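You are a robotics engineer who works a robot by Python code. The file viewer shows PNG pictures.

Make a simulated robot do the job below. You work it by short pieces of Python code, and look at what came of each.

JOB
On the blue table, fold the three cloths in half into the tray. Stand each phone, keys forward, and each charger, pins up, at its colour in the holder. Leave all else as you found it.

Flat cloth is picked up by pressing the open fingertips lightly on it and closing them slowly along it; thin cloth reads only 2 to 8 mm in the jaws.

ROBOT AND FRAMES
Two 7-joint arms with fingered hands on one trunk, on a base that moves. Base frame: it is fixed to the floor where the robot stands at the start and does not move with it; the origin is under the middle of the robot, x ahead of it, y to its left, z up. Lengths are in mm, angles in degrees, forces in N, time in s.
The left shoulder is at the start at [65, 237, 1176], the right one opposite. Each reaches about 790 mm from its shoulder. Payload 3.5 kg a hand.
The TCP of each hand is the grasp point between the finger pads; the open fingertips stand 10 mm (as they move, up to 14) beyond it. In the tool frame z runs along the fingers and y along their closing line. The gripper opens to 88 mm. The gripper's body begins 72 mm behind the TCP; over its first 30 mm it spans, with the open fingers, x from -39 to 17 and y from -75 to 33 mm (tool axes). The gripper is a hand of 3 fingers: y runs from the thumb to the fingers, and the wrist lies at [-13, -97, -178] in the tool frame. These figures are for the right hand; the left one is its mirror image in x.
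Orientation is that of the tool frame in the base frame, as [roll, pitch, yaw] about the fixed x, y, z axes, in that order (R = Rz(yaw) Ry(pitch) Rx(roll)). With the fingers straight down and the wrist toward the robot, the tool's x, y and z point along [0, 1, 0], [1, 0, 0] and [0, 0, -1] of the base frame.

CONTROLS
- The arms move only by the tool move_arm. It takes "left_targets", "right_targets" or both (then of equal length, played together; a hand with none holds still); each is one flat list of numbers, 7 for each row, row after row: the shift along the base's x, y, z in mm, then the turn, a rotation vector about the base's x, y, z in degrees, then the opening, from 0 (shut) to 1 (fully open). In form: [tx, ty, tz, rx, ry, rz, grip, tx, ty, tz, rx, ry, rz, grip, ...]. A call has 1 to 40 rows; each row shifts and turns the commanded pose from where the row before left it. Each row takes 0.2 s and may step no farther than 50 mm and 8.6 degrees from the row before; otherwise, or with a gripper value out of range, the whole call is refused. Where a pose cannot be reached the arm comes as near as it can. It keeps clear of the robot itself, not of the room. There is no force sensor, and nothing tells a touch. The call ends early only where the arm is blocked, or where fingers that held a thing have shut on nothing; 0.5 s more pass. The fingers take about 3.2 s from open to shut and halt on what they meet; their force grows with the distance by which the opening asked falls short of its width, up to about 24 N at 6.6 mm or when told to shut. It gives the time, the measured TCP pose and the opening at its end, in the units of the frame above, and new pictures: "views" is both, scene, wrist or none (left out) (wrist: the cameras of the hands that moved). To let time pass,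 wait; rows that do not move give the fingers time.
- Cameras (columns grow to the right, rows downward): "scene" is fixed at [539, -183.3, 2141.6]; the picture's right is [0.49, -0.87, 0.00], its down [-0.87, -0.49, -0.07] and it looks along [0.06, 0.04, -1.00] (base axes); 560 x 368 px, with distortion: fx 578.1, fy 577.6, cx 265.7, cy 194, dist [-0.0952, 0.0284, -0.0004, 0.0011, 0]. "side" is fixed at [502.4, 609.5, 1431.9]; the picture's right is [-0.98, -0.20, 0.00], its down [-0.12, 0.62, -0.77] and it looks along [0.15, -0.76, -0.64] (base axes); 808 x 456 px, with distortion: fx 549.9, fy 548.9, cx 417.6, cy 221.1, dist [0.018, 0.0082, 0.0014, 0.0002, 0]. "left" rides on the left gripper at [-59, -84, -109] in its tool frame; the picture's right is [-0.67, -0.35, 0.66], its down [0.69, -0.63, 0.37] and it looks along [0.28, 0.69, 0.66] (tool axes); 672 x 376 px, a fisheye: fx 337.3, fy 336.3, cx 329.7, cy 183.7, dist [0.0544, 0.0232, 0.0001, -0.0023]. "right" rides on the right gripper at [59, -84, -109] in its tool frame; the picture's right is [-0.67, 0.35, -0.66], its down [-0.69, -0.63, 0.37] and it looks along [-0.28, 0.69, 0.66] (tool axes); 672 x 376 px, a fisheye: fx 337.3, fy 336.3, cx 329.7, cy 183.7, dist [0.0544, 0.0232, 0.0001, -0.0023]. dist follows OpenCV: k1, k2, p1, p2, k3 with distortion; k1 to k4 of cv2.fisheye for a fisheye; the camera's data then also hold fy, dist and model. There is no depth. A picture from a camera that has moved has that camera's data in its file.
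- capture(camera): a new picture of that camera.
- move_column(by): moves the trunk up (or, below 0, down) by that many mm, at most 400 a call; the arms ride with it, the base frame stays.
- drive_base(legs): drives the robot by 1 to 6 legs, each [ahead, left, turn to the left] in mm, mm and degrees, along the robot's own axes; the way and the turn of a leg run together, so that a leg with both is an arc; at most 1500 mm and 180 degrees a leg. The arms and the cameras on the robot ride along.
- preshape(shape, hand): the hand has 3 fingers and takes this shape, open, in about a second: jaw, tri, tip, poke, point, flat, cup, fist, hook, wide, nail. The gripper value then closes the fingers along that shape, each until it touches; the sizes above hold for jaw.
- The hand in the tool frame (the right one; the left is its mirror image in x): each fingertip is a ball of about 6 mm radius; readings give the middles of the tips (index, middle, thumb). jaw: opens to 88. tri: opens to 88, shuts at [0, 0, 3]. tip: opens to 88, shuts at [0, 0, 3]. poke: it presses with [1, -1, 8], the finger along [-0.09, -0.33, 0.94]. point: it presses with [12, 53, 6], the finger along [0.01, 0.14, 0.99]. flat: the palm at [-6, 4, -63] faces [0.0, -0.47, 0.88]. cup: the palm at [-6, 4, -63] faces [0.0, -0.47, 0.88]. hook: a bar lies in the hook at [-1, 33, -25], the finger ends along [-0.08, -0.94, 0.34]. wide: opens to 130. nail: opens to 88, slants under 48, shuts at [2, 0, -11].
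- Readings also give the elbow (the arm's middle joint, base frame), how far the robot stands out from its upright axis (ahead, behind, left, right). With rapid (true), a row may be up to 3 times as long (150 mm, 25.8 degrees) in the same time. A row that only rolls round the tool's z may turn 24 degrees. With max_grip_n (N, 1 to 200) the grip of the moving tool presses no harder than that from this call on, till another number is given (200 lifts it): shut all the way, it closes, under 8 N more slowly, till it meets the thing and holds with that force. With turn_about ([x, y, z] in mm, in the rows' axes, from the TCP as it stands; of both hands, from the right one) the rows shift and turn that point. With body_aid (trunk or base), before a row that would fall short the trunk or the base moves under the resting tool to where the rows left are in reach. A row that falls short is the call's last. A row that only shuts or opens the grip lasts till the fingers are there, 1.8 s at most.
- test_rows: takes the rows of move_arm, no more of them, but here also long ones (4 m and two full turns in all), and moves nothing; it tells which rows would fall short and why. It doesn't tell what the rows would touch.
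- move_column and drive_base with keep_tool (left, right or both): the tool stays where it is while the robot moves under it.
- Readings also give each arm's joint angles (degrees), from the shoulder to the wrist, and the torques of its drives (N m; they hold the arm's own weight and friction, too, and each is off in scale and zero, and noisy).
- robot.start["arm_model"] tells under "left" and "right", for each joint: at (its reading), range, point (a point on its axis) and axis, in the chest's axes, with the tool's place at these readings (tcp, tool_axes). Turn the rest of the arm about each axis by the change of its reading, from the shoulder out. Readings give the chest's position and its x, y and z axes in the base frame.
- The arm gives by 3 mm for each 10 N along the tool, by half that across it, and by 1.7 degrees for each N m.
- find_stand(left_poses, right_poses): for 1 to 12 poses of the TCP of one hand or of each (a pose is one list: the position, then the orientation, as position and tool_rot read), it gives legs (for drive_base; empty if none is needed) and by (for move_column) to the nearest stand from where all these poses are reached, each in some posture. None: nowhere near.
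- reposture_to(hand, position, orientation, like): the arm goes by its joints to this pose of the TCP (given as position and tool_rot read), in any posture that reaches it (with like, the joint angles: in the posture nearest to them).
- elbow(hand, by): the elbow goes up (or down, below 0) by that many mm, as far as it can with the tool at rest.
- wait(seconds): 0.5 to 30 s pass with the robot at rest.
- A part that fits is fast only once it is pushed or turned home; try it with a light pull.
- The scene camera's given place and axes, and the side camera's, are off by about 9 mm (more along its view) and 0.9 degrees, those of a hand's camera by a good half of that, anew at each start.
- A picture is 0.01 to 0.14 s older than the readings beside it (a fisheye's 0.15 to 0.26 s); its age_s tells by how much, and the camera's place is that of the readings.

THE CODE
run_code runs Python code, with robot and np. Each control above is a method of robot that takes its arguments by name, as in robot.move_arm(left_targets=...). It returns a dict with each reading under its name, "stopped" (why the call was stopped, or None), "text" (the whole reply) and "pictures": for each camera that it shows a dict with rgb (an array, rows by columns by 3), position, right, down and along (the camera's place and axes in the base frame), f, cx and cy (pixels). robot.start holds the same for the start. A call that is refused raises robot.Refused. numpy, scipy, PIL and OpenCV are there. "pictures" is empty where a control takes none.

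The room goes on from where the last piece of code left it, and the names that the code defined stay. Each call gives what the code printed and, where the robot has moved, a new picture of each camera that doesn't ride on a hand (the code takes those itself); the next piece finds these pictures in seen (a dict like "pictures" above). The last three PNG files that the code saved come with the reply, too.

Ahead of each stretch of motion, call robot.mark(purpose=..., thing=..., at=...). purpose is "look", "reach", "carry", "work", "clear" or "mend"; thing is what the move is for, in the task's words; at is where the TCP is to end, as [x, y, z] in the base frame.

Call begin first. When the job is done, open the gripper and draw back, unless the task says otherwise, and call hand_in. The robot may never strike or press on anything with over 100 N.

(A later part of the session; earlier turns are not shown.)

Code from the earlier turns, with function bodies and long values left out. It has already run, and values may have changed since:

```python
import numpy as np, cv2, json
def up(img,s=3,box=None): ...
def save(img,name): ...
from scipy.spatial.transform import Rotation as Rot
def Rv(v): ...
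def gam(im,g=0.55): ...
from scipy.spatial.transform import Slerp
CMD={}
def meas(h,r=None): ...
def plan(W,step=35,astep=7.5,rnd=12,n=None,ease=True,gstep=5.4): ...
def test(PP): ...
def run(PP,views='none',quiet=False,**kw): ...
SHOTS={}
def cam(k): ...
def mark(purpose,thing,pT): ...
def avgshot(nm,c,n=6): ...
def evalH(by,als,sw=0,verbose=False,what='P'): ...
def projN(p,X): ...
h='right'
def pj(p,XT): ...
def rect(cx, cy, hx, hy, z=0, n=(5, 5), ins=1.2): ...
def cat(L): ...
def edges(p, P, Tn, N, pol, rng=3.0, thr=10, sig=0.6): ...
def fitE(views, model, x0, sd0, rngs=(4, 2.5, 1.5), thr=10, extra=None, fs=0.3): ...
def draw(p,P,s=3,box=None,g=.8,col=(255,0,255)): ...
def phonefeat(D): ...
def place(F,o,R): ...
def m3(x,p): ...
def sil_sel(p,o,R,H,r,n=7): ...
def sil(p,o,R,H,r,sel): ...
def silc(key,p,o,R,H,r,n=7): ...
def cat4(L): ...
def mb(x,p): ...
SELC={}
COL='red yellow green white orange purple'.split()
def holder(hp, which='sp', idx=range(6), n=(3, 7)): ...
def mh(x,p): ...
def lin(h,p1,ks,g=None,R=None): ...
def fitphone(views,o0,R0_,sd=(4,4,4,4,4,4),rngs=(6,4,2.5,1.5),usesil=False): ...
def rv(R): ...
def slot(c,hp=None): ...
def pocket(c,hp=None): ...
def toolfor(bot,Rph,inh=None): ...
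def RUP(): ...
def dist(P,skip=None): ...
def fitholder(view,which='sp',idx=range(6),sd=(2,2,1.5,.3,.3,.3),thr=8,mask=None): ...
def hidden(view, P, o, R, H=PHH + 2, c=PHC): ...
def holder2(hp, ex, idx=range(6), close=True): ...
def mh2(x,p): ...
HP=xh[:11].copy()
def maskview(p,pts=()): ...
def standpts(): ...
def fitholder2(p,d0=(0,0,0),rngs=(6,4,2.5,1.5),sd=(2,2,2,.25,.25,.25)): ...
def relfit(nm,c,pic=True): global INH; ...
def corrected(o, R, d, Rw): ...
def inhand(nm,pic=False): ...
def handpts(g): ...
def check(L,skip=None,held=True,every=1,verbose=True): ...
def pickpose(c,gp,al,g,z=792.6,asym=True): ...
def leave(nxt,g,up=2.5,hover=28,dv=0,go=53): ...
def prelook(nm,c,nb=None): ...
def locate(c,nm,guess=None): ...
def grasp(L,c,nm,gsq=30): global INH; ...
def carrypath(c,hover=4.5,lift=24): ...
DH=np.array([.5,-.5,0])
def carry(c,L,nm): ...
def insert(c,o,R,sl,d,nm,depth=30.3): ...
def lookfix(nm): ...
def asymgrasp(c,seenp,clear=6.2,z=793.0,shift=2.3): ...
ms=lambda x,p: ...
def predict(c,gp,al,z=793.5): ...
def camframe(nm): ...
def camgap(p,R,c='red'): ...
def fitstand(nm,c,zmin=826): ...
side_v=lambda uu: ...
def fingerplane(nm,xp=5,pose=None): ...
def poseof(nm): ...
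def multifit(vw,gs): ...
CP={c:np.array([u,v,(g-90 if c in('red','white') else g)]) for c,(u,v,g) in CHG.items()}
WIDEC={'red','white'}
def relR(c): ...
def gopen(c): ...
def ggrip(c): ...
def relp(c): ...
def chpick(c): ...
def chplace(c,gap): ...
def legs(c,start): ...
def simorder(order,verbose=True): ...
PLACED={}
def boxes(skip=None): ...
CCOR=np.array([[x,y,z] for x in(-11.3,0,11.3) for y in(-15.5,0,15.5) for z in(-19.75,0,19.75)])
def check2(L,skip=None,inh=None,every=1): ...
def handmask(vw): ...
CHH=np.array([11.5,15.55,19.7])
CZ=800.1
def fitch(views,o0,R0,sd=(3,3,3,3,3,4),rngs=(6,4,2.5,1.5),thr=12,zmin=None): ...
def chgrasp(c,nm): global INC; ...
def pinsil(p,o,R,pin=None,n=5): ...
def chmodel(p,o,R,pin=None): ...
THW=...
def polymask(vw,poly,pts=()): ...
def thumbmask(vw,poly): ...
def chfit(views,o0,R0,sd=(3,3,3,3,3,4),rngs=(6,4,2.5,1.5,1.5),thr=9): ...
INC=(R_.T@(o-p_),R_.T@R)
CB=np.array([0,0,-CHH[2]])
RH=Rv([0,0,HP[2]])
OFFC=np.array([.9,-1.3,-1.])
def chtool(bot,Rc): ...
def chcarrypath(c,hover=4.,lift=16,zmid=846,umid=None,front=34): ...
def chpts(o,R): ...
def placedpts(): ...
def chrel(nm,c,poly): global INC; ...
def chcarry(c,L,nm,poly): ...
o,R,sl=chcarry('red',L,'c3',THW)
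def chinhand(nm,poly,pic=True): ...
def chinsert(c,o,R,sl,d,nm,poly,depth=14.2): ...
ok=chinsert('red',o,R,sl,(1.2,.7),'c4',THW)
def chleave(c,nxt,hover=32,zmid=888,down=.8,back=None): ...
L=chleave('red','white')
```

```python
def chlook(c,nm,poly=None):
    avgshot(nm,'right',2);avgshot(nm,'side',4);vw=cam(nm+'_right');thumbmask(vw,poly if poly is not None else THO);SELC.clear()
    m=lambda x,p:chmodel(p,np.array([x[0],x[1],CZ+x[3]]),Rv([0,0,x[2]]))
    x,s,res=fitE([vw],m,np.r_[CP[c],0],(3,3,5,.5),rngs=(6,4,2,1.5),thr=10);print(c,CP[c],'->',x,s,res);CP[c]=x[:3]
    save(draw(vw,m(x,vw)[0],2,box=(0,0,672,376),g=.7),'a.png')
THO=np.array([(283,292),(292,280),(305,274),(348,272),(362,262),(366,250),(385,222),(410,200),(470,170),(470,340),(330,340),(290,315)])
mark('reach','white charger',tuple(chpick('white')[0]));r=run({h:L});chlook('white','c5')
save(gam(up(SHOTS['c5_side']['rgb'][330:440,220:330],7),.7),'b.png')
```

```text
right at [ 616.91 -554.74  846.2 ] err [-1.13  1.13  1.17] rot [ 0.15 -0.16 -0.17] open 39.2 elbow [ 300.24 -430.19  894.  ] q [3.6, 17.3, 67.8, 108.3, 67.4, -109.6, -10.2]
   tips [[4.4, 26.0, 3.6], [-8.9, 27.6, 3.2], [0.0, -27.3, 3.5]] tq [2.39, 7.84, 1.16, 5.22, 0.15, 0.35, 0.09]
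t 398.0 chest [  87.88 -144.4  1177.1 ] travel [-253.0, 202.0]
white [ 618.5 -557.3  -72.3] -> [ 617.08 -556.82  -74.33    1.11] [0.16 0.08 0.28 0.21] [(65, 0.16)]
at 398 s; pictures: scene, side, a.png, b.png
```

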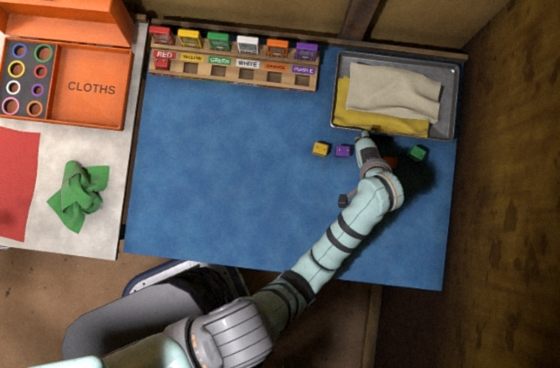

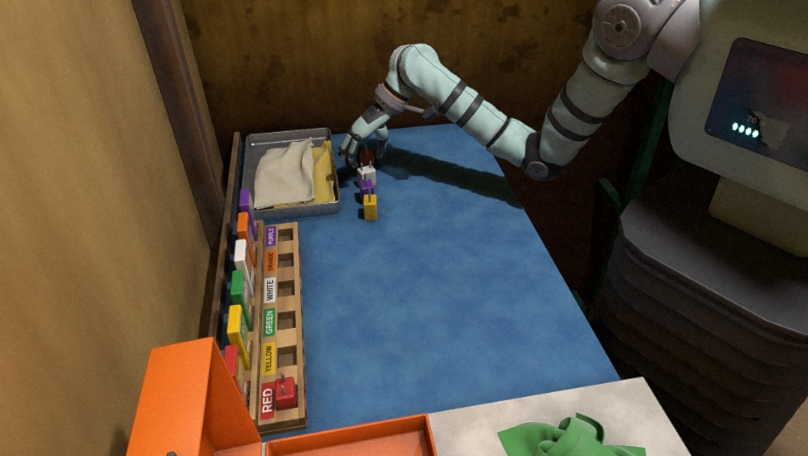

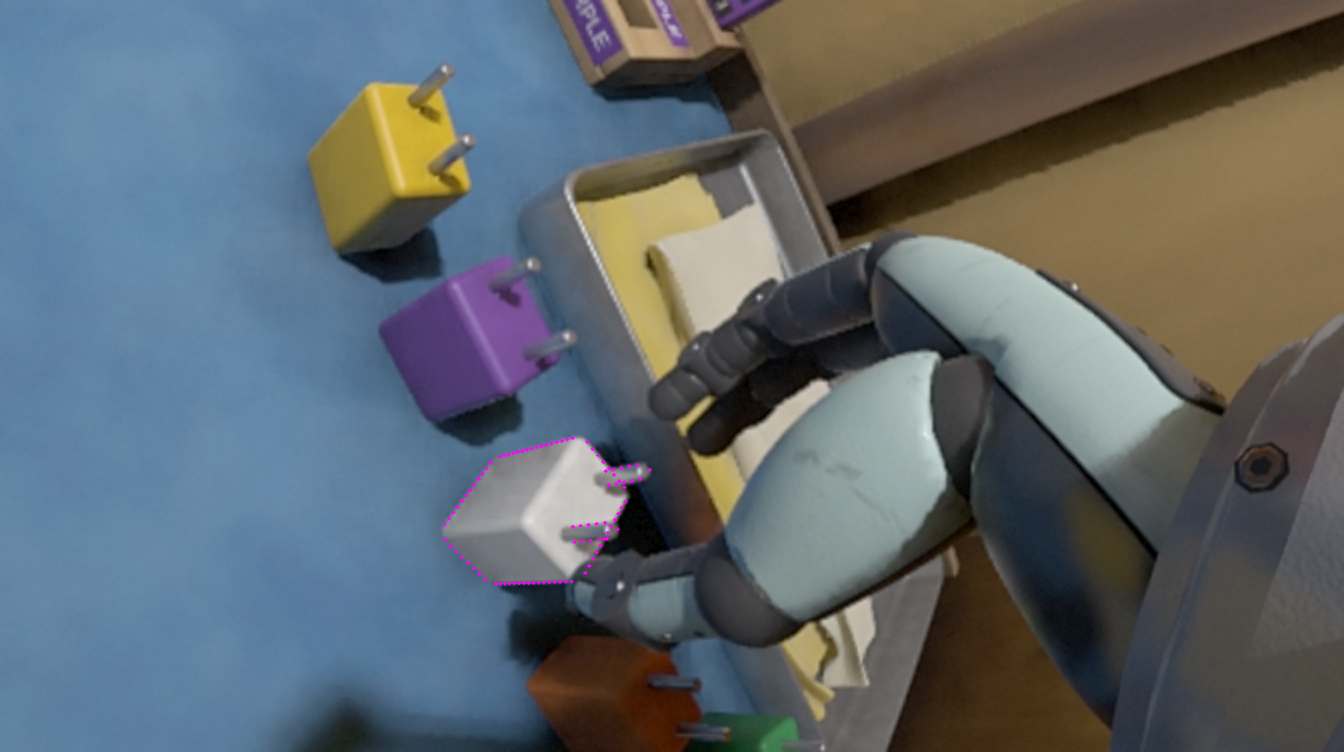

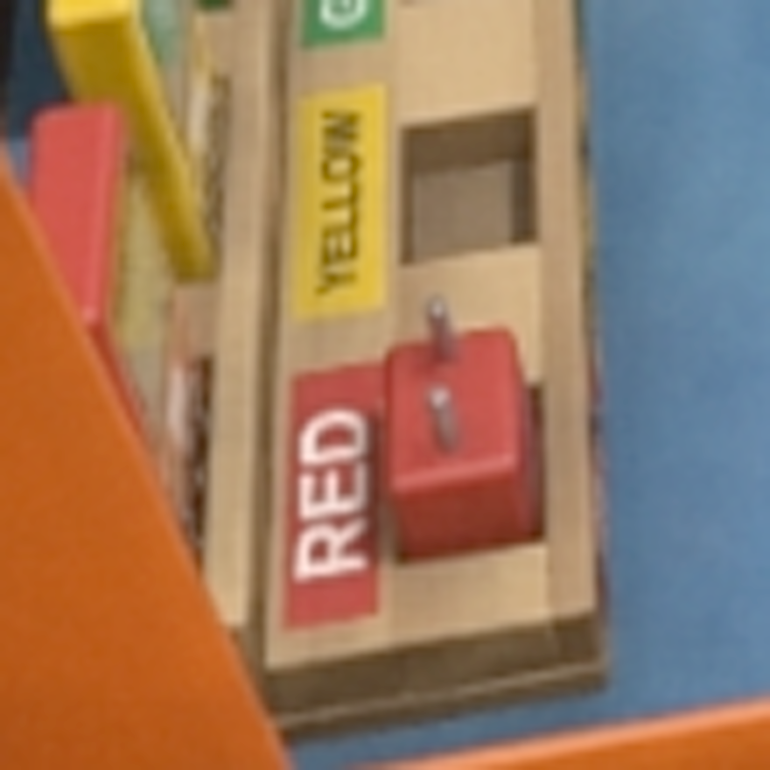

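```python
vw=cam('c5_right');thumbmask(vw,THO)
for c in('white','yellow','purple'):
    SELC.clear();m=lambda x,p:chmodel(p,np.array([x[0],x[1],CZ+x[3]]),Rv([0,0,x[2]]))
    x,s,res=fitE([vw],m,np.r_[CP[c],0],(3,3,5,.1),rngs=(6,4,2,1.5),thr=10);print(c,CP[c],'->',x,res);CP[c]=x[:3]
def chheld(c,nm,poly):
    global INC
    vw=cam(nm+'_right');thumbmask(vw,poly);u,v,g=CP[c];p_,R_=meas(h)
    o,R,s,res,m=chfit([vw],np.array([u,v,CZ+.3]),Rv([0,0,g]),sd=(2,2,.6,2,2,4));print(c,o,rv(Rv([0,0,-g])@R),s,res)
    INC=(R_.T@(o-p_),R_.T@R);print('in hand',INC[0]);save(draw(vw,m(vw),4,box=(220,120,460,330),g=.7),'a.png');return o,R
r=chgrasp('white','c6');o,R=chheld('white','c6',THW)
```

```text
white [ 617.08 -556.82  -74.33] -> [ 617.1  -556.84  -74.37    1.08] [(64, 0.17)]
yellow [ 624.6 -456.    -9.5] -> [ 624.13 -456.5    -9.54    0.23] [(76, 0.09)]
purple [ 626.5 -507.5    2. ] -> [ 624.51 -508.15    2.29   -0.  ] [(39, 0.14)]
right at [ 616.75 -555.65  814.  ] err [-0.97  0.75  2.02] rot [ 0.1   0.03 -0.03] open 25.6 elbow [ 291.88 -419.1   889.  ] q [3.3, 14.5, 67.1, 105.2, 61.8, -101.8, -15.1]
   tips [[4.3, 19.7, 3.8], [-10.1, 19.3, 3.5], [0.0, -18.7, 2.9]] tq [2.07, 7.76, 0.79, 5.53, 0.2, 0.51, 0.01]
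t 401.1 chest [  87.88 -144.4  1177.1 ] travel [-253.0, 202.0]
white [ 617.16 -557.38  800.96] [ 0.15 -0.69  1.29] [0.31 0.12 0.27 0.27 0.49 0.3 ] [(47, 0.14)]
in hand [ 0.49 -0.07 13.15]
at 401 s; pictures: scene, side, a.png
```

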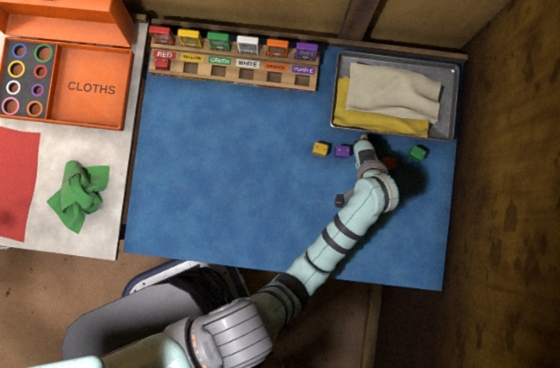

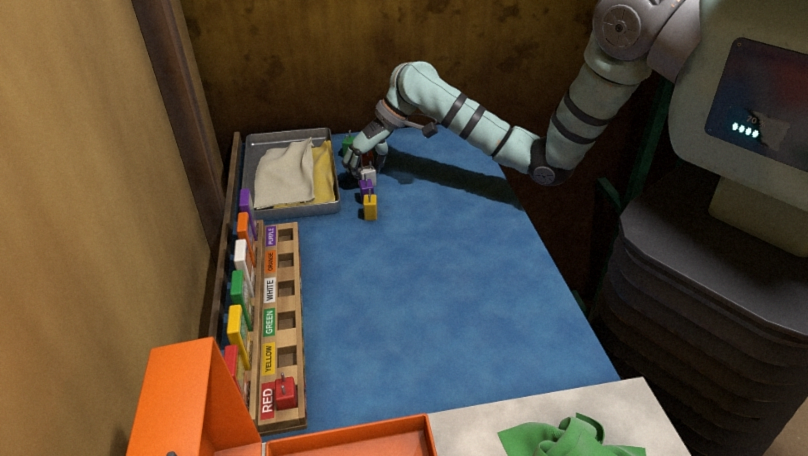

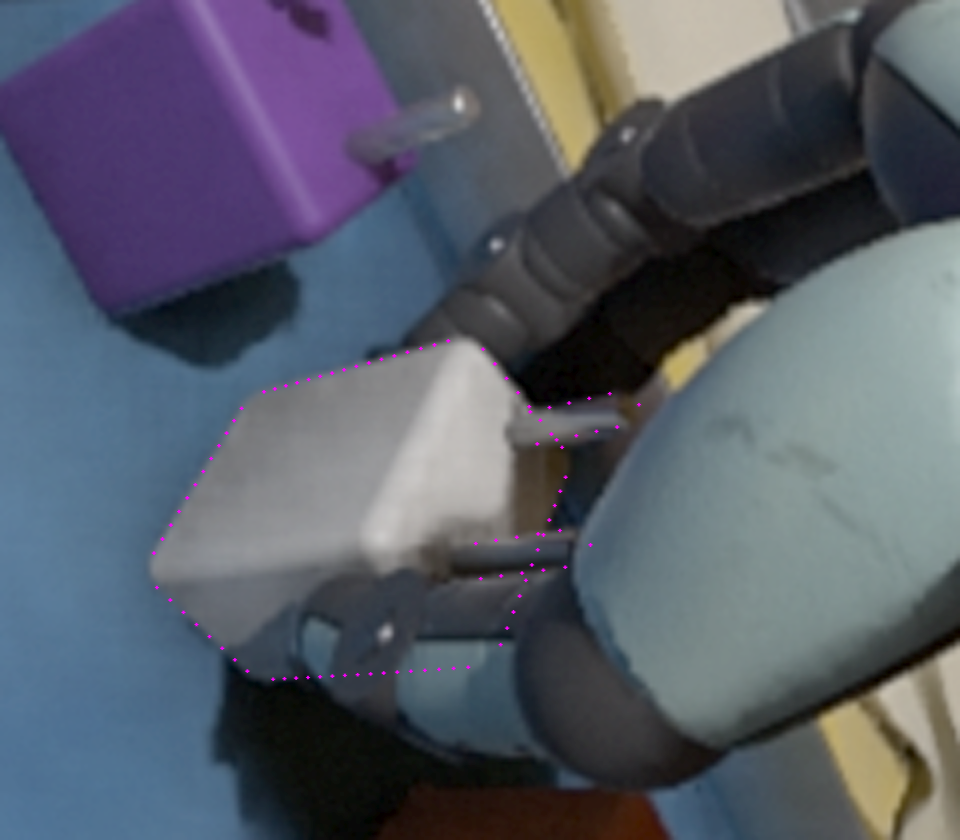

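```python
def chcarryhigh(c,lift=52,shift=(8,0),zmid=890,front=34,hover=4.):
    pt,Rt=chtool(pocket(c)+OFFC+[0,0,hover],RH);p0,R0_,g=CMD[h];Rm=Slerp([0,1],Rot.from_matrix([R0_,Rt]))
    W=[(p0+[0,0,12],R0_,g),(p0+[shift[0],shift[1],lift],R0_,g),((.55*(p0[0]+shift[0])+.45*(pt[0]-front),.62*p0[1]+.38*pt[1],zmid),Rm(.42).as_matrix(),g),(pt+[-front,-8,20],Rm(.97).as_matrix(),g),(pt+[-3,0,7],Rt,g),(pt,Rt,g)]
    L=plan({h:W},step=[10,26,38,38,20,6],astep=7.8)[h];return L+[L[-1]]
L=chcarryhigh('white',lift=56,shift=(14,4));check2(L,'ch_white',INC)
```

```text
[ 618. -556.  816.] 23 e 0 m 38 el [ 294. -420.  889.] obj (3, 'table') hand (14, 'ch_purple') cam (122, 'pin_purple') arm (67, 'table')
[ 619. -556.  827.] 23 e 0 m 38 el [ 298. -424.  891.] obj (14, 'table') hand (17, 'ch_purple') cam (127, 'pin_purple') arm (67, 'table')
[ 626. -554.  848.] 23 e 0 m 37 el [ 308. -430.  895.] obj (16, 'ch_purple') hand (22, 'pin_purple') cam (137, 'pin_purple') arm (69, 'table')
[ 635. -544.  866.] 23 e 0 m 36 el [ 319. -436.  900.] obj (16, 'pin_purple') hand (29, 'pin_purple') cam (147, 'pin_purple') arm (73, 'table')
[ 647. -521.  874.] 23 e 0 m 37 el [ 328. -439.  904.] obj (4, 'pin_purple') hand (26, 'pin_purple') cam (149, 'pin_yellow') arm (76, 'table')
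[ 660. -495.  880.] 23 e 0 m 38 el [ 339. -442.  909.] obj (17, 'pin_purple') hand (35, 'pin_purple') cam (149, 'pin_yellow') arm (81, 'table')
[ 672. -469.  885.] 23 e 0 m 40 el [ 352. -444.  915.] obj (30, 'pin_yellow') hand (46, 'pin_yellow') cam (149, 'pin_yellow') arm (87, 'table')
[ 685. -441.  888.] 23 e 0 m 42 el [ 365. -442.  920.] obj (41, 'tray') hand (56, 'pin_yellow') cam (146, 'pin_yellow') arm (92, 'table')
[ 697. -409.  884.] 23 e 0 m 44 el [ 379. -434.  924.] obj (56, 'tray') hand (69, 'pin_yellow') cam (139, 'pin_yellow') arm (96, 'table')
[ 709. -377.  879.] 23 e 0 m 44 el [ 394. -423.  928.] obj (50, 'front') hand (71, 'front') cam (134, 'pin_yellow') arm (100, 'table')
[ 721. -344.  874.] 23 e 0 m 44 el [ 411. -410.  933.] obj (40, 'front') hand (62, 'front') cam (132, 'pin_yellow') arm (105, 'table')
[ 733. -312.  868.] 23 e 0 m 43 el [ 429. -395.  941.] obj (31, 'front') hand (55, 'front') cam (135, 'pin_yellow') arm (113, 'table')
[ 746. -283.  863.] 23 e 0 m 44 el [ 446. -379.  952.] obj (23, 'front') hand (48, 'front') cam (142, 'pin_yellow') arm (124, 'table')
[ 761. -271.  856.] 23 e 0 m 45 el [ 462. -367.  963.] obj (16, 'front') hand (39, 'front') cam (147, 'st_orange') arm (114, 'st_purple')
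[ 775. -267.  850.] 23 e 0 m 48 el [ 473. -360.  974.] obj (10, 'front') hand (32, 'front') cam (130, 'st_orange') arm (101, 'st_orange')
[ 780. -266.  844.] 23 e 0 m 50 el [ 477. -358.  978.] obj (5, 'front') hand (27, 'front') cam (123, 'st_orange') arm (94, 'st_orange')
[ 781. -266.  842.] 23 e 0 m 50 el [ 478. -358.  979.] obj (3, 'front') hand (25, 'front') cam (122, 'st_orange') arm (91, 'st_orange')
[ 781. -266.  842.] 23 e 0 m 50 el [ 478. -358.  979.] obj (3, 'front') hand (25, 'front') cam (122, 'st_orange') arm (91, 'st_orange')
at 401 s; pictures: none, as the robot has not moved
```

```python
L=chcarryhigh('white',lift=68,shift=(26,2),zmid=894);check2(L[:10],'ch_white',INC)
def dense(L,skip,n=6):
    # least clearance of the carried thing, also between the rows
    K=[CMD[h]]+list(L);best=(1e9,'')
    for a,b in zip(K[2:-1],K[3:]):
        for t in np.linspace(0,1,n):
            p=a[0]*(1-t)+b[0]*t;R=a[1] if t<.5 else b[1];d=dist((CCOR@INC[1].T+INC[0])@R.T+p,skip)
            if d[0]<best[0] and d[1] not in('table','front'): best=d
    return best
print(dense(L,'ch_white'))
```

```text
[ 618. -556.  816.] 23 e 0 m 38 el [ 294. -420.  889.] obj (3, 'table') hand (14, 'ch_purple') cam (122, 'pin_purple') arm (67, 'table')
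[ 620. -556.  827.] 23 e 0 m 38 el [ 298. -424.  891.] obj (14, 'table') hand (17, 'ch_purple') cam (126, 'pin_purple') arm (67, 'table')
[ 628. -556.  846.] 23 e 0 m 38 el [ 310. -430.  896.] obj (18, 'ch_purple') hand (23, 'ch_purple') cam (134, 'pin_purple') arm (69, 'table')
[ 638. -553.  867.] 23 e 0 m 38 el [ 324. -437.  902.] obj (25, 'ch_purple') hand (36, 'pin_purple') cam (144, 'pin_purple') arm (74, 'table')
[ 649. -540.  880.] 23 e 0 m 38 el [ 335. -442.  907.] obj (20, 'pin_purple') hand (38, 'pin_purple') cam (151, 'pin_purple') arm (79, 'table')
[ 660. -516.  885.] 23 e 0 m 38 el [ 343. -443.  911.] obj (21, 'pin_purple') hand (39, 'pin_purple') cam (152, 'pin_yellow') arm (83, 'table')
[ 671. -490.  888.] 23 e 0 m 40 el [ 352. -444.  915.] obj (32, 'pin_purple') hand (48, 'pin_purple') cam (152, 'pin_yellow') arm (87, 'table')
[ 683. -463.  891.] 23 e 0 m 41 el [ 363. -443.  920.] obj (42, 'pin_yellow') hand (57, 'pin_yellow') cam (151, 'pin_yellow') arm (92, 'table')
[ 693. -435.  891.] 23 e 0 m 44 el [ 375. -439.  924.] obj (47, 'tray') hand (65, 'pin_yellow') cam (147, 'pin_yellow') arm (96, 'table')
[ 704. -403.  886.] 23 e 0 m 44 el [ 388. -430.  926.] obj (59, 'front') hand (78, 'pin_yellow') cam (140, 'pin_yellow') arm (98, 'table')
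(16, 'pin_purple')
at 401 s; pictures: none, as the robot has not moved
```

```python
o,R,sl=chcarry('white',L,'c7',THW)
```

```text
right at [ 780.28 -264.72  843.9 ] err [-0.33  1.06  1.46] rot [0.06 0.01 0.08] open 26.0 elbow [ 476.43 -351.05  974.  ] q [38.6, 28.8, 35.3, 63.3, 81.1, -117.3, -47.1]
   tips [[4.3, 19.7, 3.8], [-8.7, 19.7, 3.1], [0.1, -19.0, 1.7]] tq [10.57, 8.09, 0.52, 5.41, 0.31, 0.44, 0.13]
t 405.0 chest [  89.25 -143.46 1176.3 ] travel [-253.0, 202.0]
moved in hand [-0.13 -1.74  0.14] [-0.51  1.01 -0.49] [(60, 0.17)]
foot [ 781.66 -266.75  811.03] turn [-0.45  1.02 -0.41] | holder shift [ 2.04 -1.37 -1.75 -0.04 -0.02  0.06] [(93, 0.15)] pocket seen [ 783.33 -266.    804.89] 
  -> pocket-foot [ 1.67  0.76 -6.14]
   side pocket-foot [ 3.12 -2.75 -6.03] [0.15 0.62 0.52] [(22, 0.08)]
   scene pocket-foot [ 0.41  2.55 -6.18] [0.31 0.34 0.5 ] [(30, 0.35)]
at 405 s; pictures: scene, side, b.png, a.png
```

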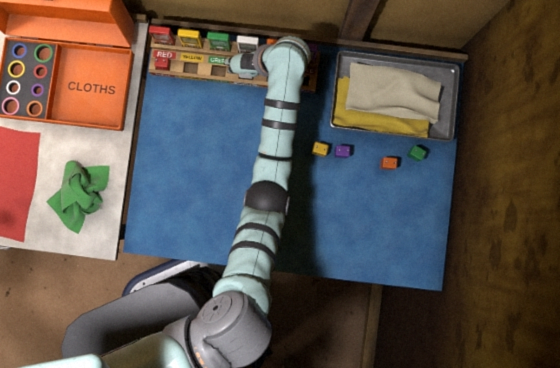

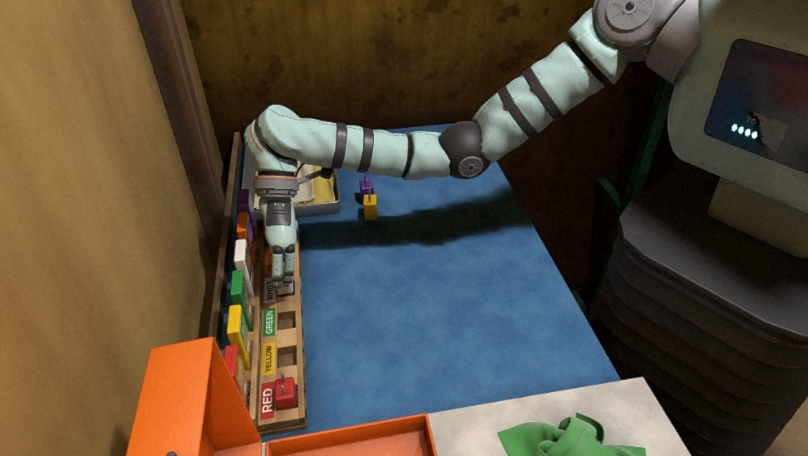

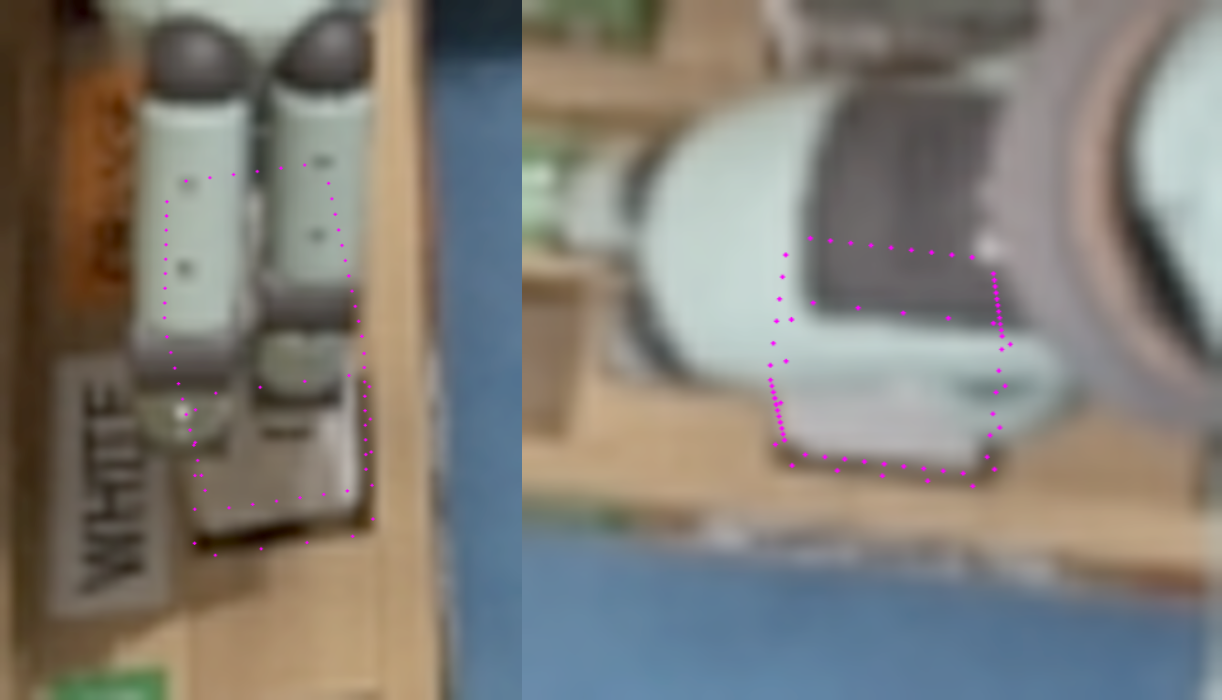

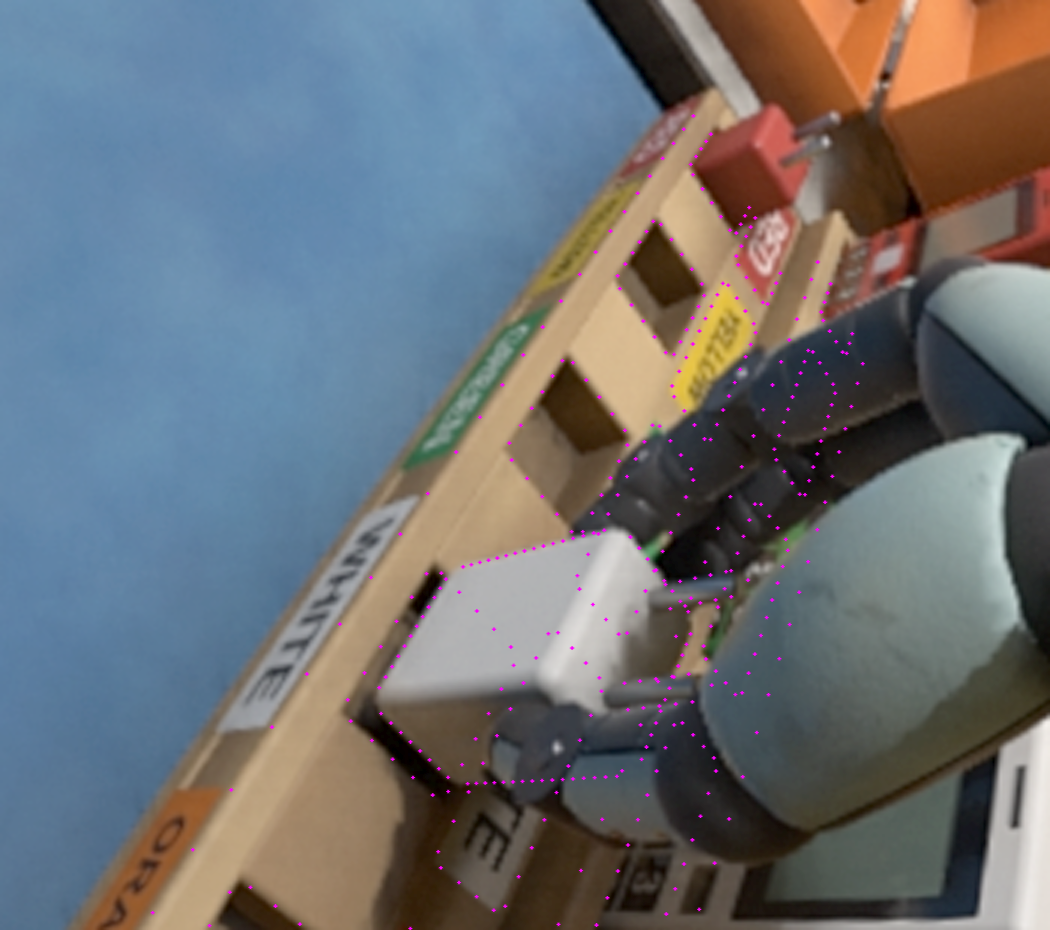

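```python
sl[2]=(o+R@CB)[2]-4.1
ok=chinsert('white',o,R,sl,(0.6,-.2),'c8',THW);print(ok)
```

```text
right at [ 779.93 -264.79  835.1 ] err [-0.72  1.44  1.78] rot [0.28 0.11 0.09] open 26.2 elbow [ 472.89 -351.74  971.  ] q [37.8, 28.4, 35.7, 62.8, 80.5, -115.1, -50.0]
   tips [[4.3, 19.7, 3.8], [-8.7, 19.7, 3.1], [-0.4, -20.4, 3.5]] tq [10.77, 8.69, 0.58, 5.24, 0.3, 0.41, 0.07]
t 406.2 chest [  89.21 -143.55 1176.4 ] travel [-253.0, 202.0]
moved in hand [-0.11  0.37 -0.36  2.39 -1.02 -0.44] [(35, 0.14)] px 3.5 foot [ 782.08 -265.23  801.9 ] turn [ 2.61 -0.91 -0.42]
NOT FREE
False
at 406 s; pictures: scene, side, a.png
```

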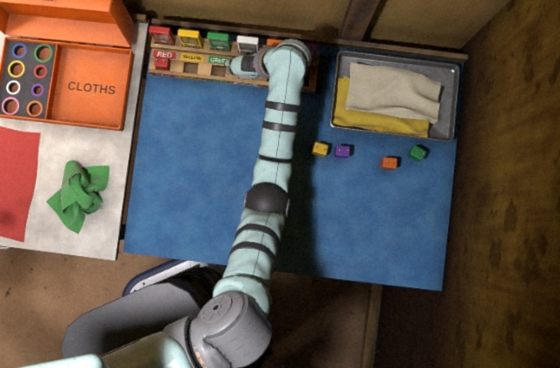

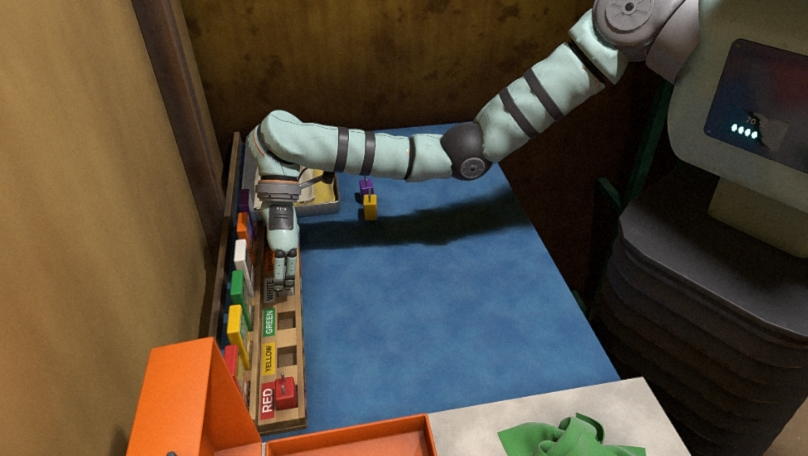

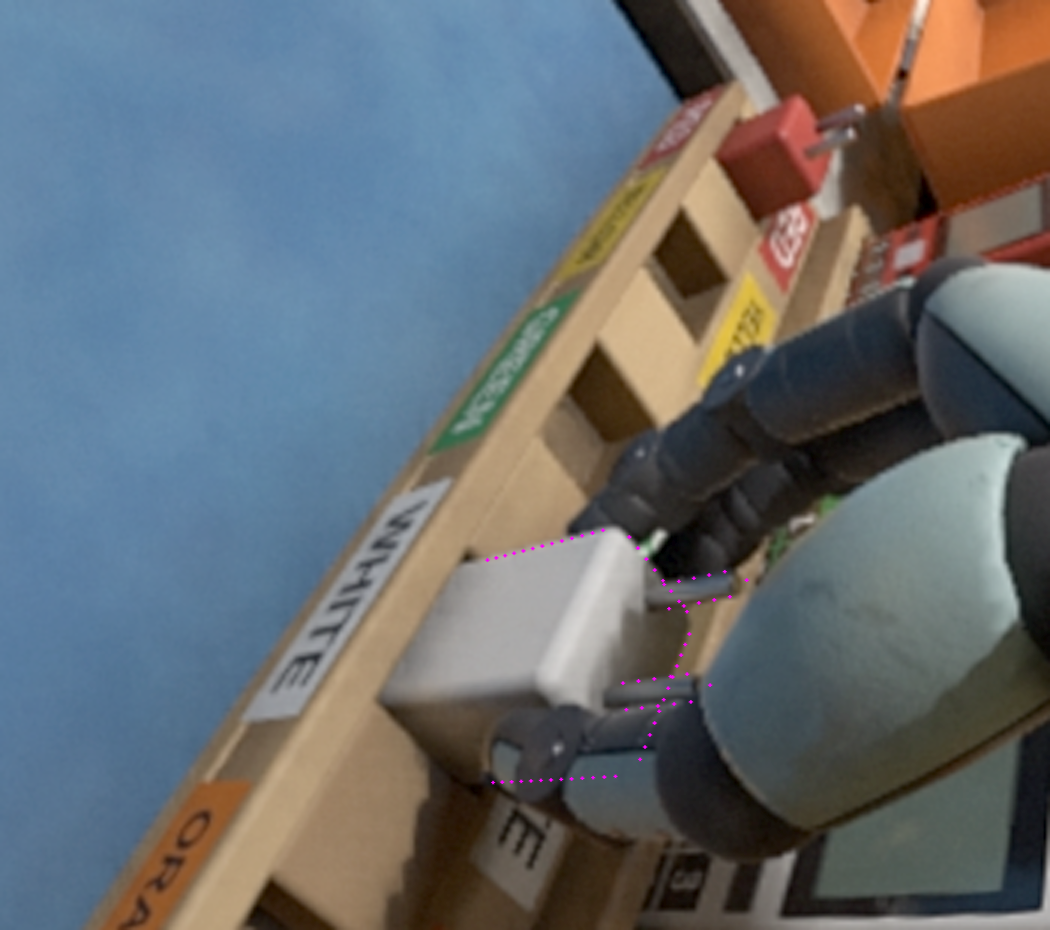

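```python
def chdiff(a,b,box=(245,195,385,305)):
    A=SHOTS[a+'_right']['rgb'];B=SHOTS[b+'_right']['rgb']
    ia=gam(up(A,5,box),.7);ib=gam(up(B,5,box),.7);mix=np.dstack([ia.mean(2),ib.mean(2),ib.mean(2)]).astype(np.uint8)
    save(np.vstack([np.hstack([ia,ib]),np.hstack([mix,mix*0])]),'a.png')
chdiff('c7','c8')
```

```text
at 406 s; pictures: a.png
```

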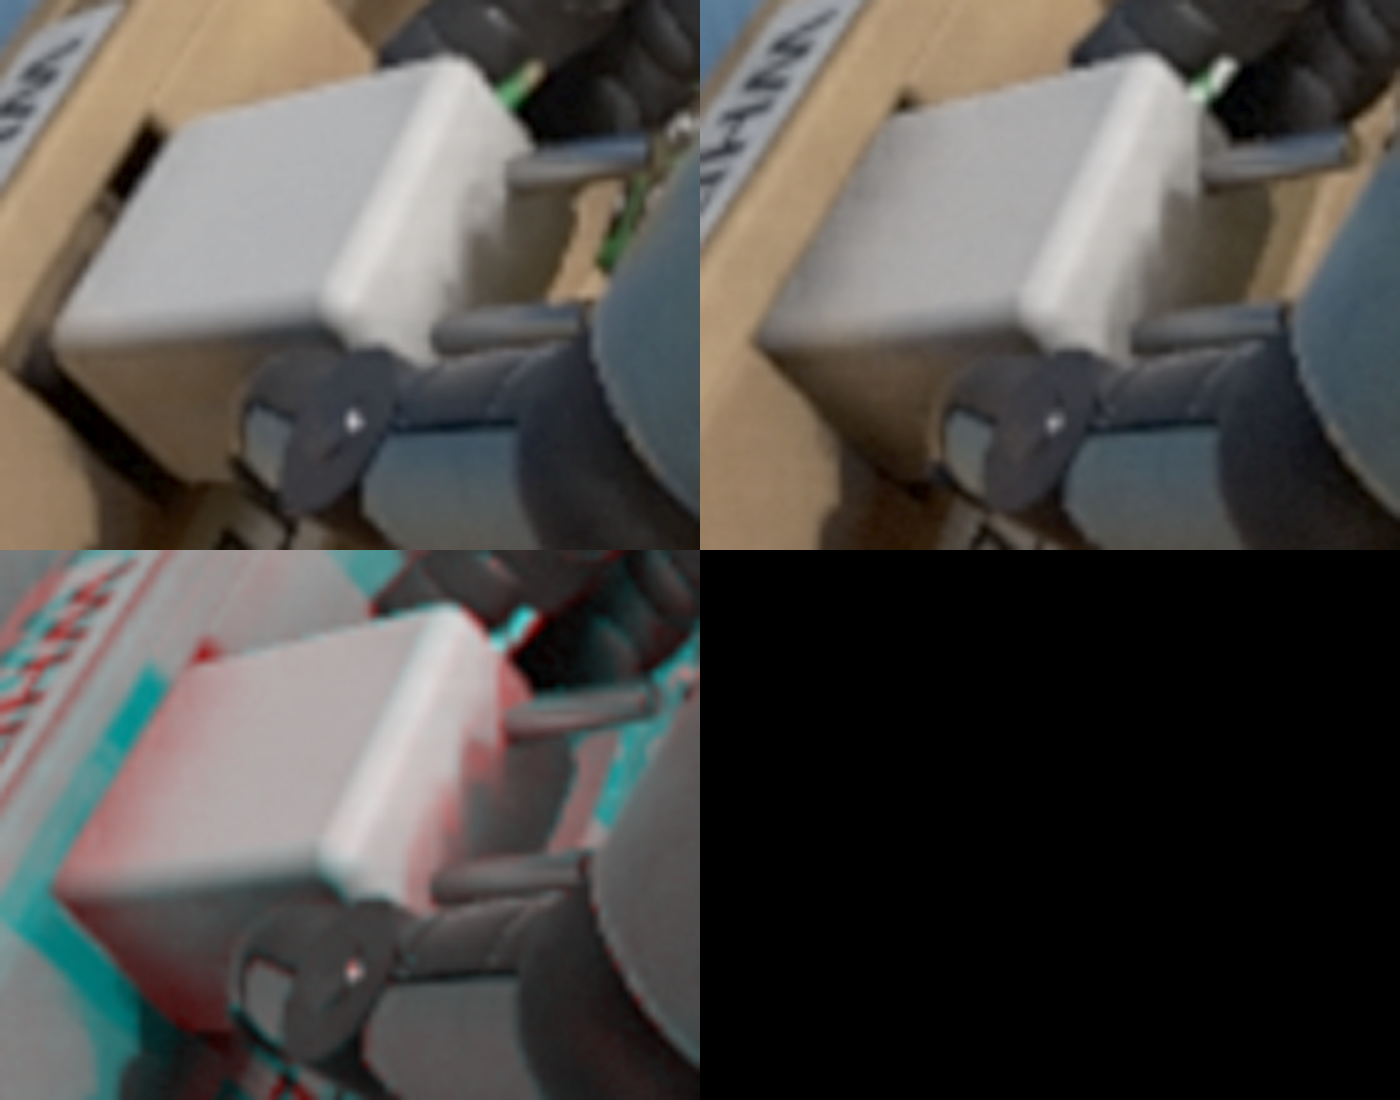

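```python
p0,R1,g=CMD[h]
r=run({h:[(p0+np.array([.5,.2,0])*min(1,k*2)+[0,0,-9.6*k],R1,g) for k in(.3,.68,.94,1)]});avgshot('c8b','right',2);chdiff('c8','c8b')
```

```text
right at [ 780.6  -264.75  826.1 ] err [-0.55  1.29  2.38] rot [0.28 0.11 0.19] open 26.2 elbow [ 472.59 -347.28  970.  ] q [38.3, 27.5, 37.2, 61.3, 78.3, -114.3, -52.3]
   tips [[4.3, 19.7, 3.8], [-8.7, 19.7, 3.1], [1.0, -20.3, 3.7]] tq [10.47, 7.86, 0.29, 5.59, 0.38, 0.39, 0.05]
t 407.1 chest [  89.42 -143.31 1176.  ] travel [-253.0, 202.0]
at 407 s; pictures: scene, side, a.png
```

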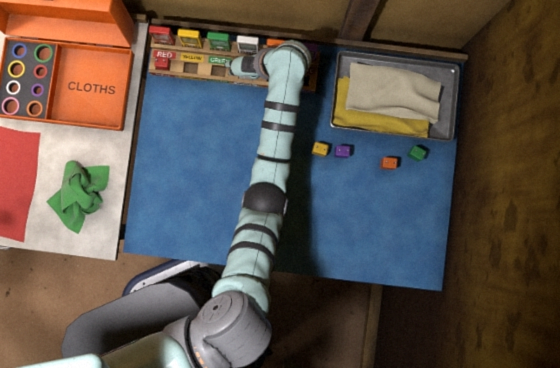

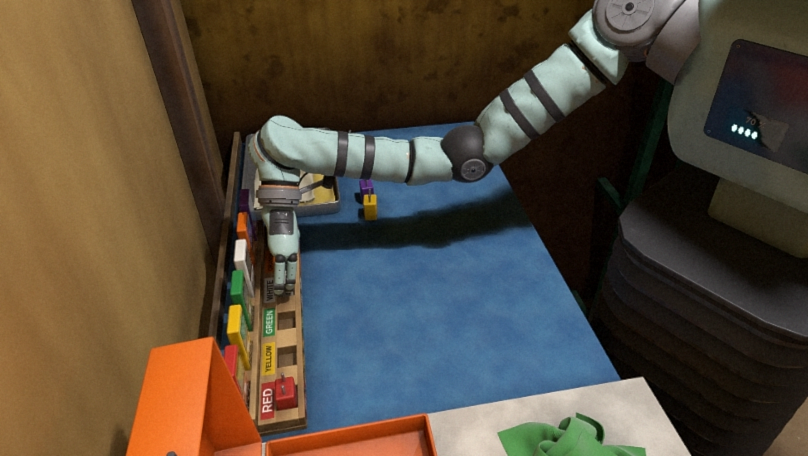

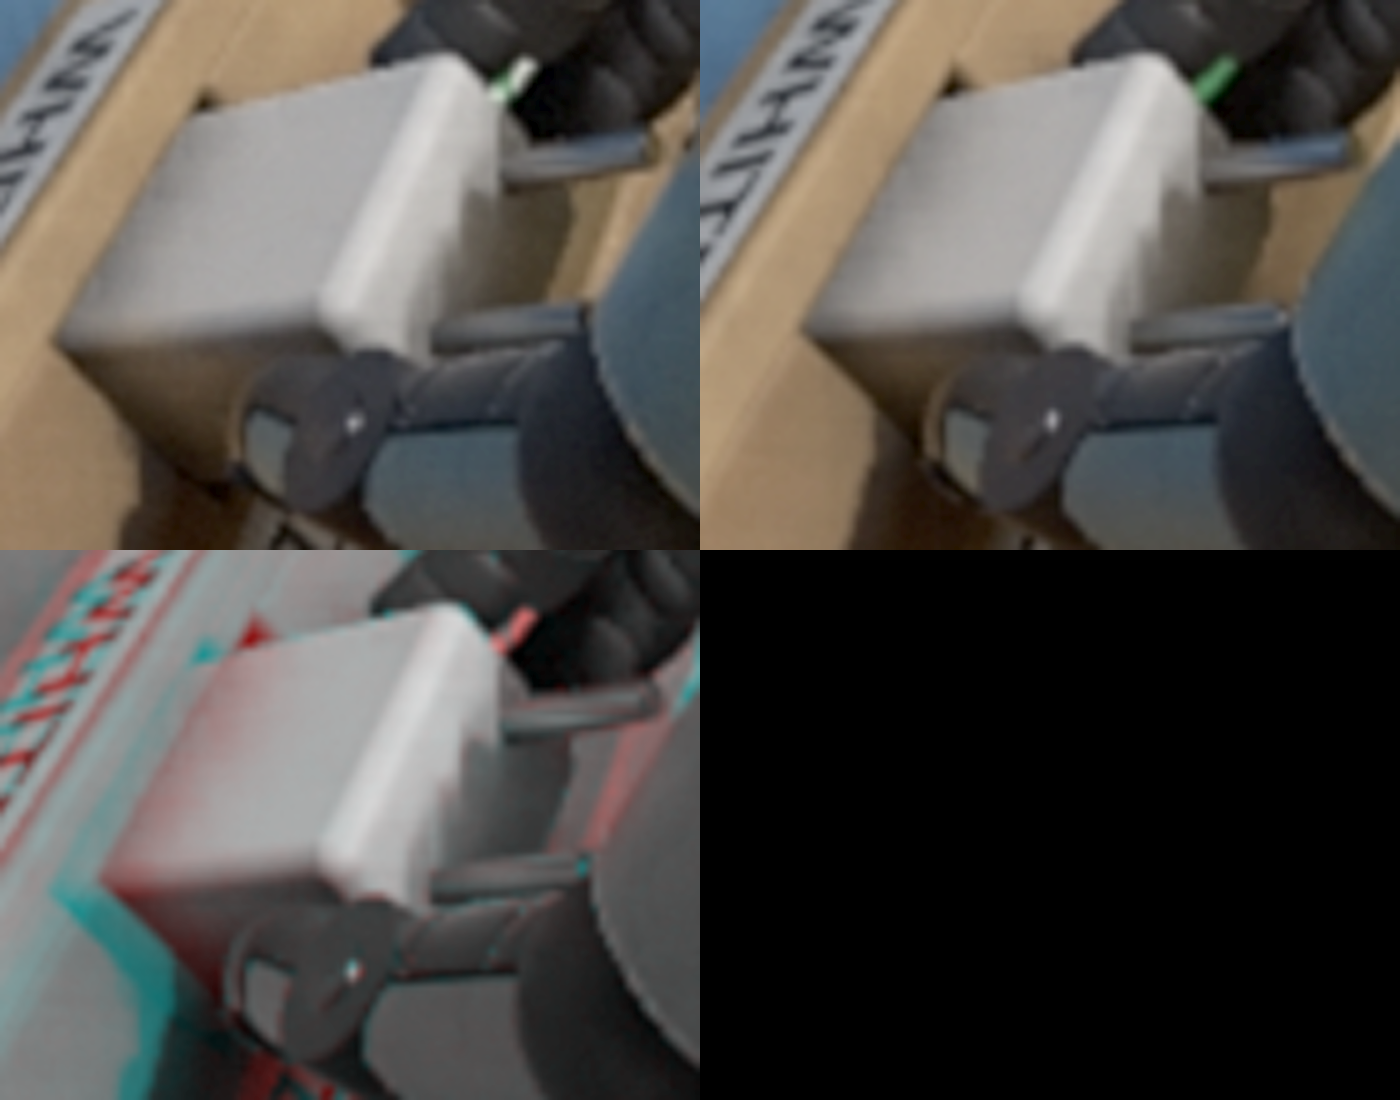

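```python
PLACED['white']=1;TN=12
L=chleave('white','yellow',down=0,zmid=880);check2(L[3:],'ch_white');print(len(L))
```

```text
[ 781. -266.  824.] 41 e 0 m 51 el [ 475. -347.  971.] obj  hand (6, 'front') cam (117, 'st_orange') arm (75, 'st_orange')
[ 778. -266.  828.] 41 e 0 m 50 el [ 473. -347.  969.] obj  hand (10, 'front') cam (120, 'st_orange') arm (80, 'st_orange')
[ 770. -267.  838.] 41 e 0 m 46 el [ 466. -348.  962.] obj  hand (20, 'front') cam (131, 'st_orange') arm (93, 'st_purple')
[ 756. -270.  852.] 41 e 0 m 42 el [ 455. -351.  952.] obj  hand (36, 'front') cam (138, 'pin_yellow') arm (114, 'st_purple')
[ 741. -277.  864.] 41 e 0 m 39 el [ 441. -356.  940.] obj  hand (50, 'front') cam (141, 'pin_yellow') arm (112, 'table')
[ 731. -290.  868.] 40 e 0 m 40 el [ 425. -359.  929.] obj  hand (57, 'front') cam (139, 'pin_yellow') arm (101, 'table')
[ 721. -303.  871.] 40 e 0 m 42 el [ 409. -359.  918.] obj  hand (60, 'front') cam (138, 'pin_yellow') arm (90, 'table')
[ 712. -317.  873.] 39 e 0 m 40 el [ 394. -357.  909.] obj  hand (65, 'front') cam (139, 'pin_yellow') arm (81, 'table')
[ 703. -331.  875.] 38 e 0 m 37 el [ 380. -352.  902.] obj  hand (70, 'front') cam (143, 'pin_yellow') arm (74, 'table')
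[ 694. -344.  877.] 38 e 0 m 35 el [ 367. -345.  895.] obj  hand (76, 'front') cam (147, 'pin_yellow') arm (67, 'table')
[ 684. -358.  879.] 37 e 0 m 31 el [ 356. -337.  890.] obj  hand (81, 'pin_yellow') cam (152, 'pin_yellow') arm (62, 'table')
[ 675. -372.  879.] 36 e 0 m 28 el [ 345. -327.  887.] obj  hand (69, 'pin_yellow') cam (155, 'pin_yellow') arm (59, 'table')
[ 666. -387.  879.] 36 e 0 m 25 el [ 336. -317.  884.] obj  hand (54, 'pin_yellow') cam (158, 'pin_yellow') arm (56, 'table')
[ 656. -401.  878.] 35 e 0 m 22 el [ 328. -306.  882.] obj  hand (41, 'pin_yellow') cam (160, 'pin_yellow') arm (54, 'table')
[ 647. -416.  877.] 34 e 0 m 20 el [ 322. -295.  882.] obj  hand (31, 'pin_yellow') cam (161, 'pin_yellow') arm (54, 'table')
[ 638. -430.  876.] 34 e 0 m 18 el [ 318. -284.  882.] obj  hand (26, 'pin_yellow') cam (162, 'pin_yellow') arm (55, 'table')
[ 630. -443.  873.] 33 e 0 m 16 el [ 315. -275.  883.] obj  hand (25, 'pin_yellow') cam (160, 'pin_yellow') arm (56, 'table')
[ 626. -450.  863.] 33 e 0 m 16 el [ 308. -271.  882.] obj  hand (18, 'pin_yellow') cam (152, 'pin_yellow') arm (56, 'table')
[ 624. -454.  851.] 33 e 0 m 15 el [ 301. -271.  881.] obj  hand (11, 'pin_yellow') cam (143, 'pin_yellow') arm (57, 'table')
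[ 624. -455.  845.] 33 e 0 m 14 el [ 297. -271.  880.] obj  hand (9, 'pin_yellow') cam (139, 'pin_yellow') arm (57, 'table')
[ 624. -455.  845.] 33 e 0 m 14 el [ 297. -271.  880.] obj  hand (9, 'pin_yellow') cam (139, 'pin_yellow') arm (57, 'table')
[ 624. -455.  845.] 33 e 0 m 14 el [ 297. -271.  880.] obj  hand (9, 'pin_yellow') cam (139, 'pin_yellow') arm (57, 'table')
25
at 407 s; pictures: none, as the robot has not moved
```

```python
pk,Rk=chpick('yellow');test({h:L+[(pk+[0,0,15],Rk,33),(pk,Rk,33)]})
```

```text
TEST 27 rows: ['every row is in reach']
at 407 s; pictures: scene, side
```

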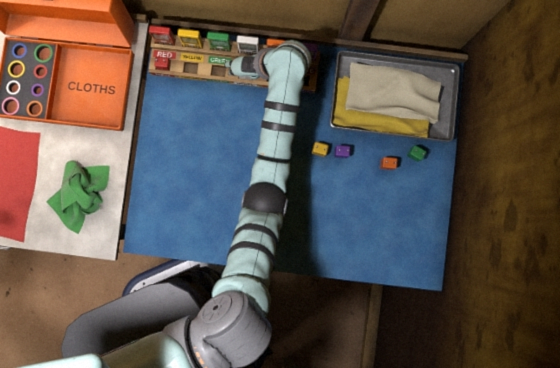

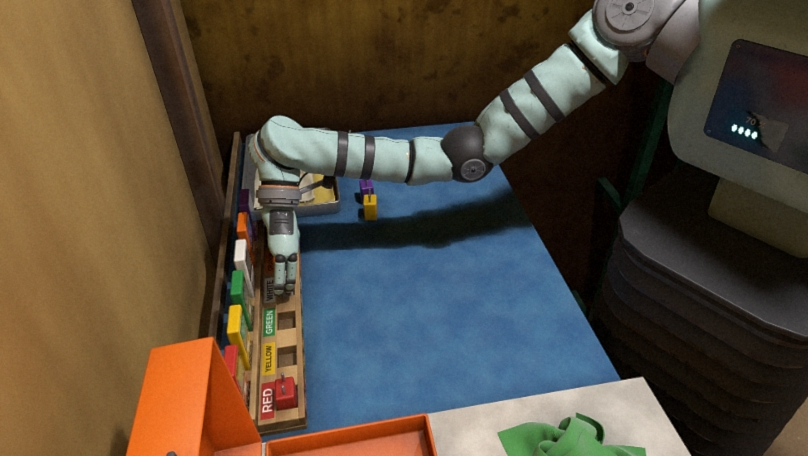

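```python
THO2=np.array([(286,280),(294,268),(308,264),(345,264),(362,260),(366,250),(385,222),(410,200),(470,170),(470,340),(330,340),(290,310)])
mark('reach','yellow charger',tuple(pk));r=run({h:L});chlook('yellow','c9',THO2)
v_=cam('c9_side');p_,R_=meas(h);P=np.array([[x,y,z] for x in(-9,5) for y,z in((48.5,-27),(22.5,3),(38,-6))])@R_.T+p_;save(draw(v_,P,8,g=.7),'b.png')
```

```text
right at [ 622.87 -453.93  847.4 ] err [-0.8   1.47  2.22] rot [-0.2   0.03  0.24] open 32.8 elbow [ 224.22 -446.08  894.  ] q [-11.6, 13.8, 39.4, 124.8, 38.7, -82.4, 35.1]
   tips [[5.6, 22.5, 4.7], [-9.3, 23.2, 3.0], [-0.1, -22.6, 3.2]] tq [1.64, 4.98, 2.08, 4.89, -0.02, 0.41, 0.04]
t 413.4 chest [  87.68 -144.1  1176.5 ] travel [-253.0, 202.0]
yellow [ 624.13 -456.5    -9.54] -> [ 623.26 -455.73   -8.54    0.93] [0.21 0.13 0.36 0.28] [(62, 0.2)]
at 413 s; pictures: scene, side, a.png, b.png
```

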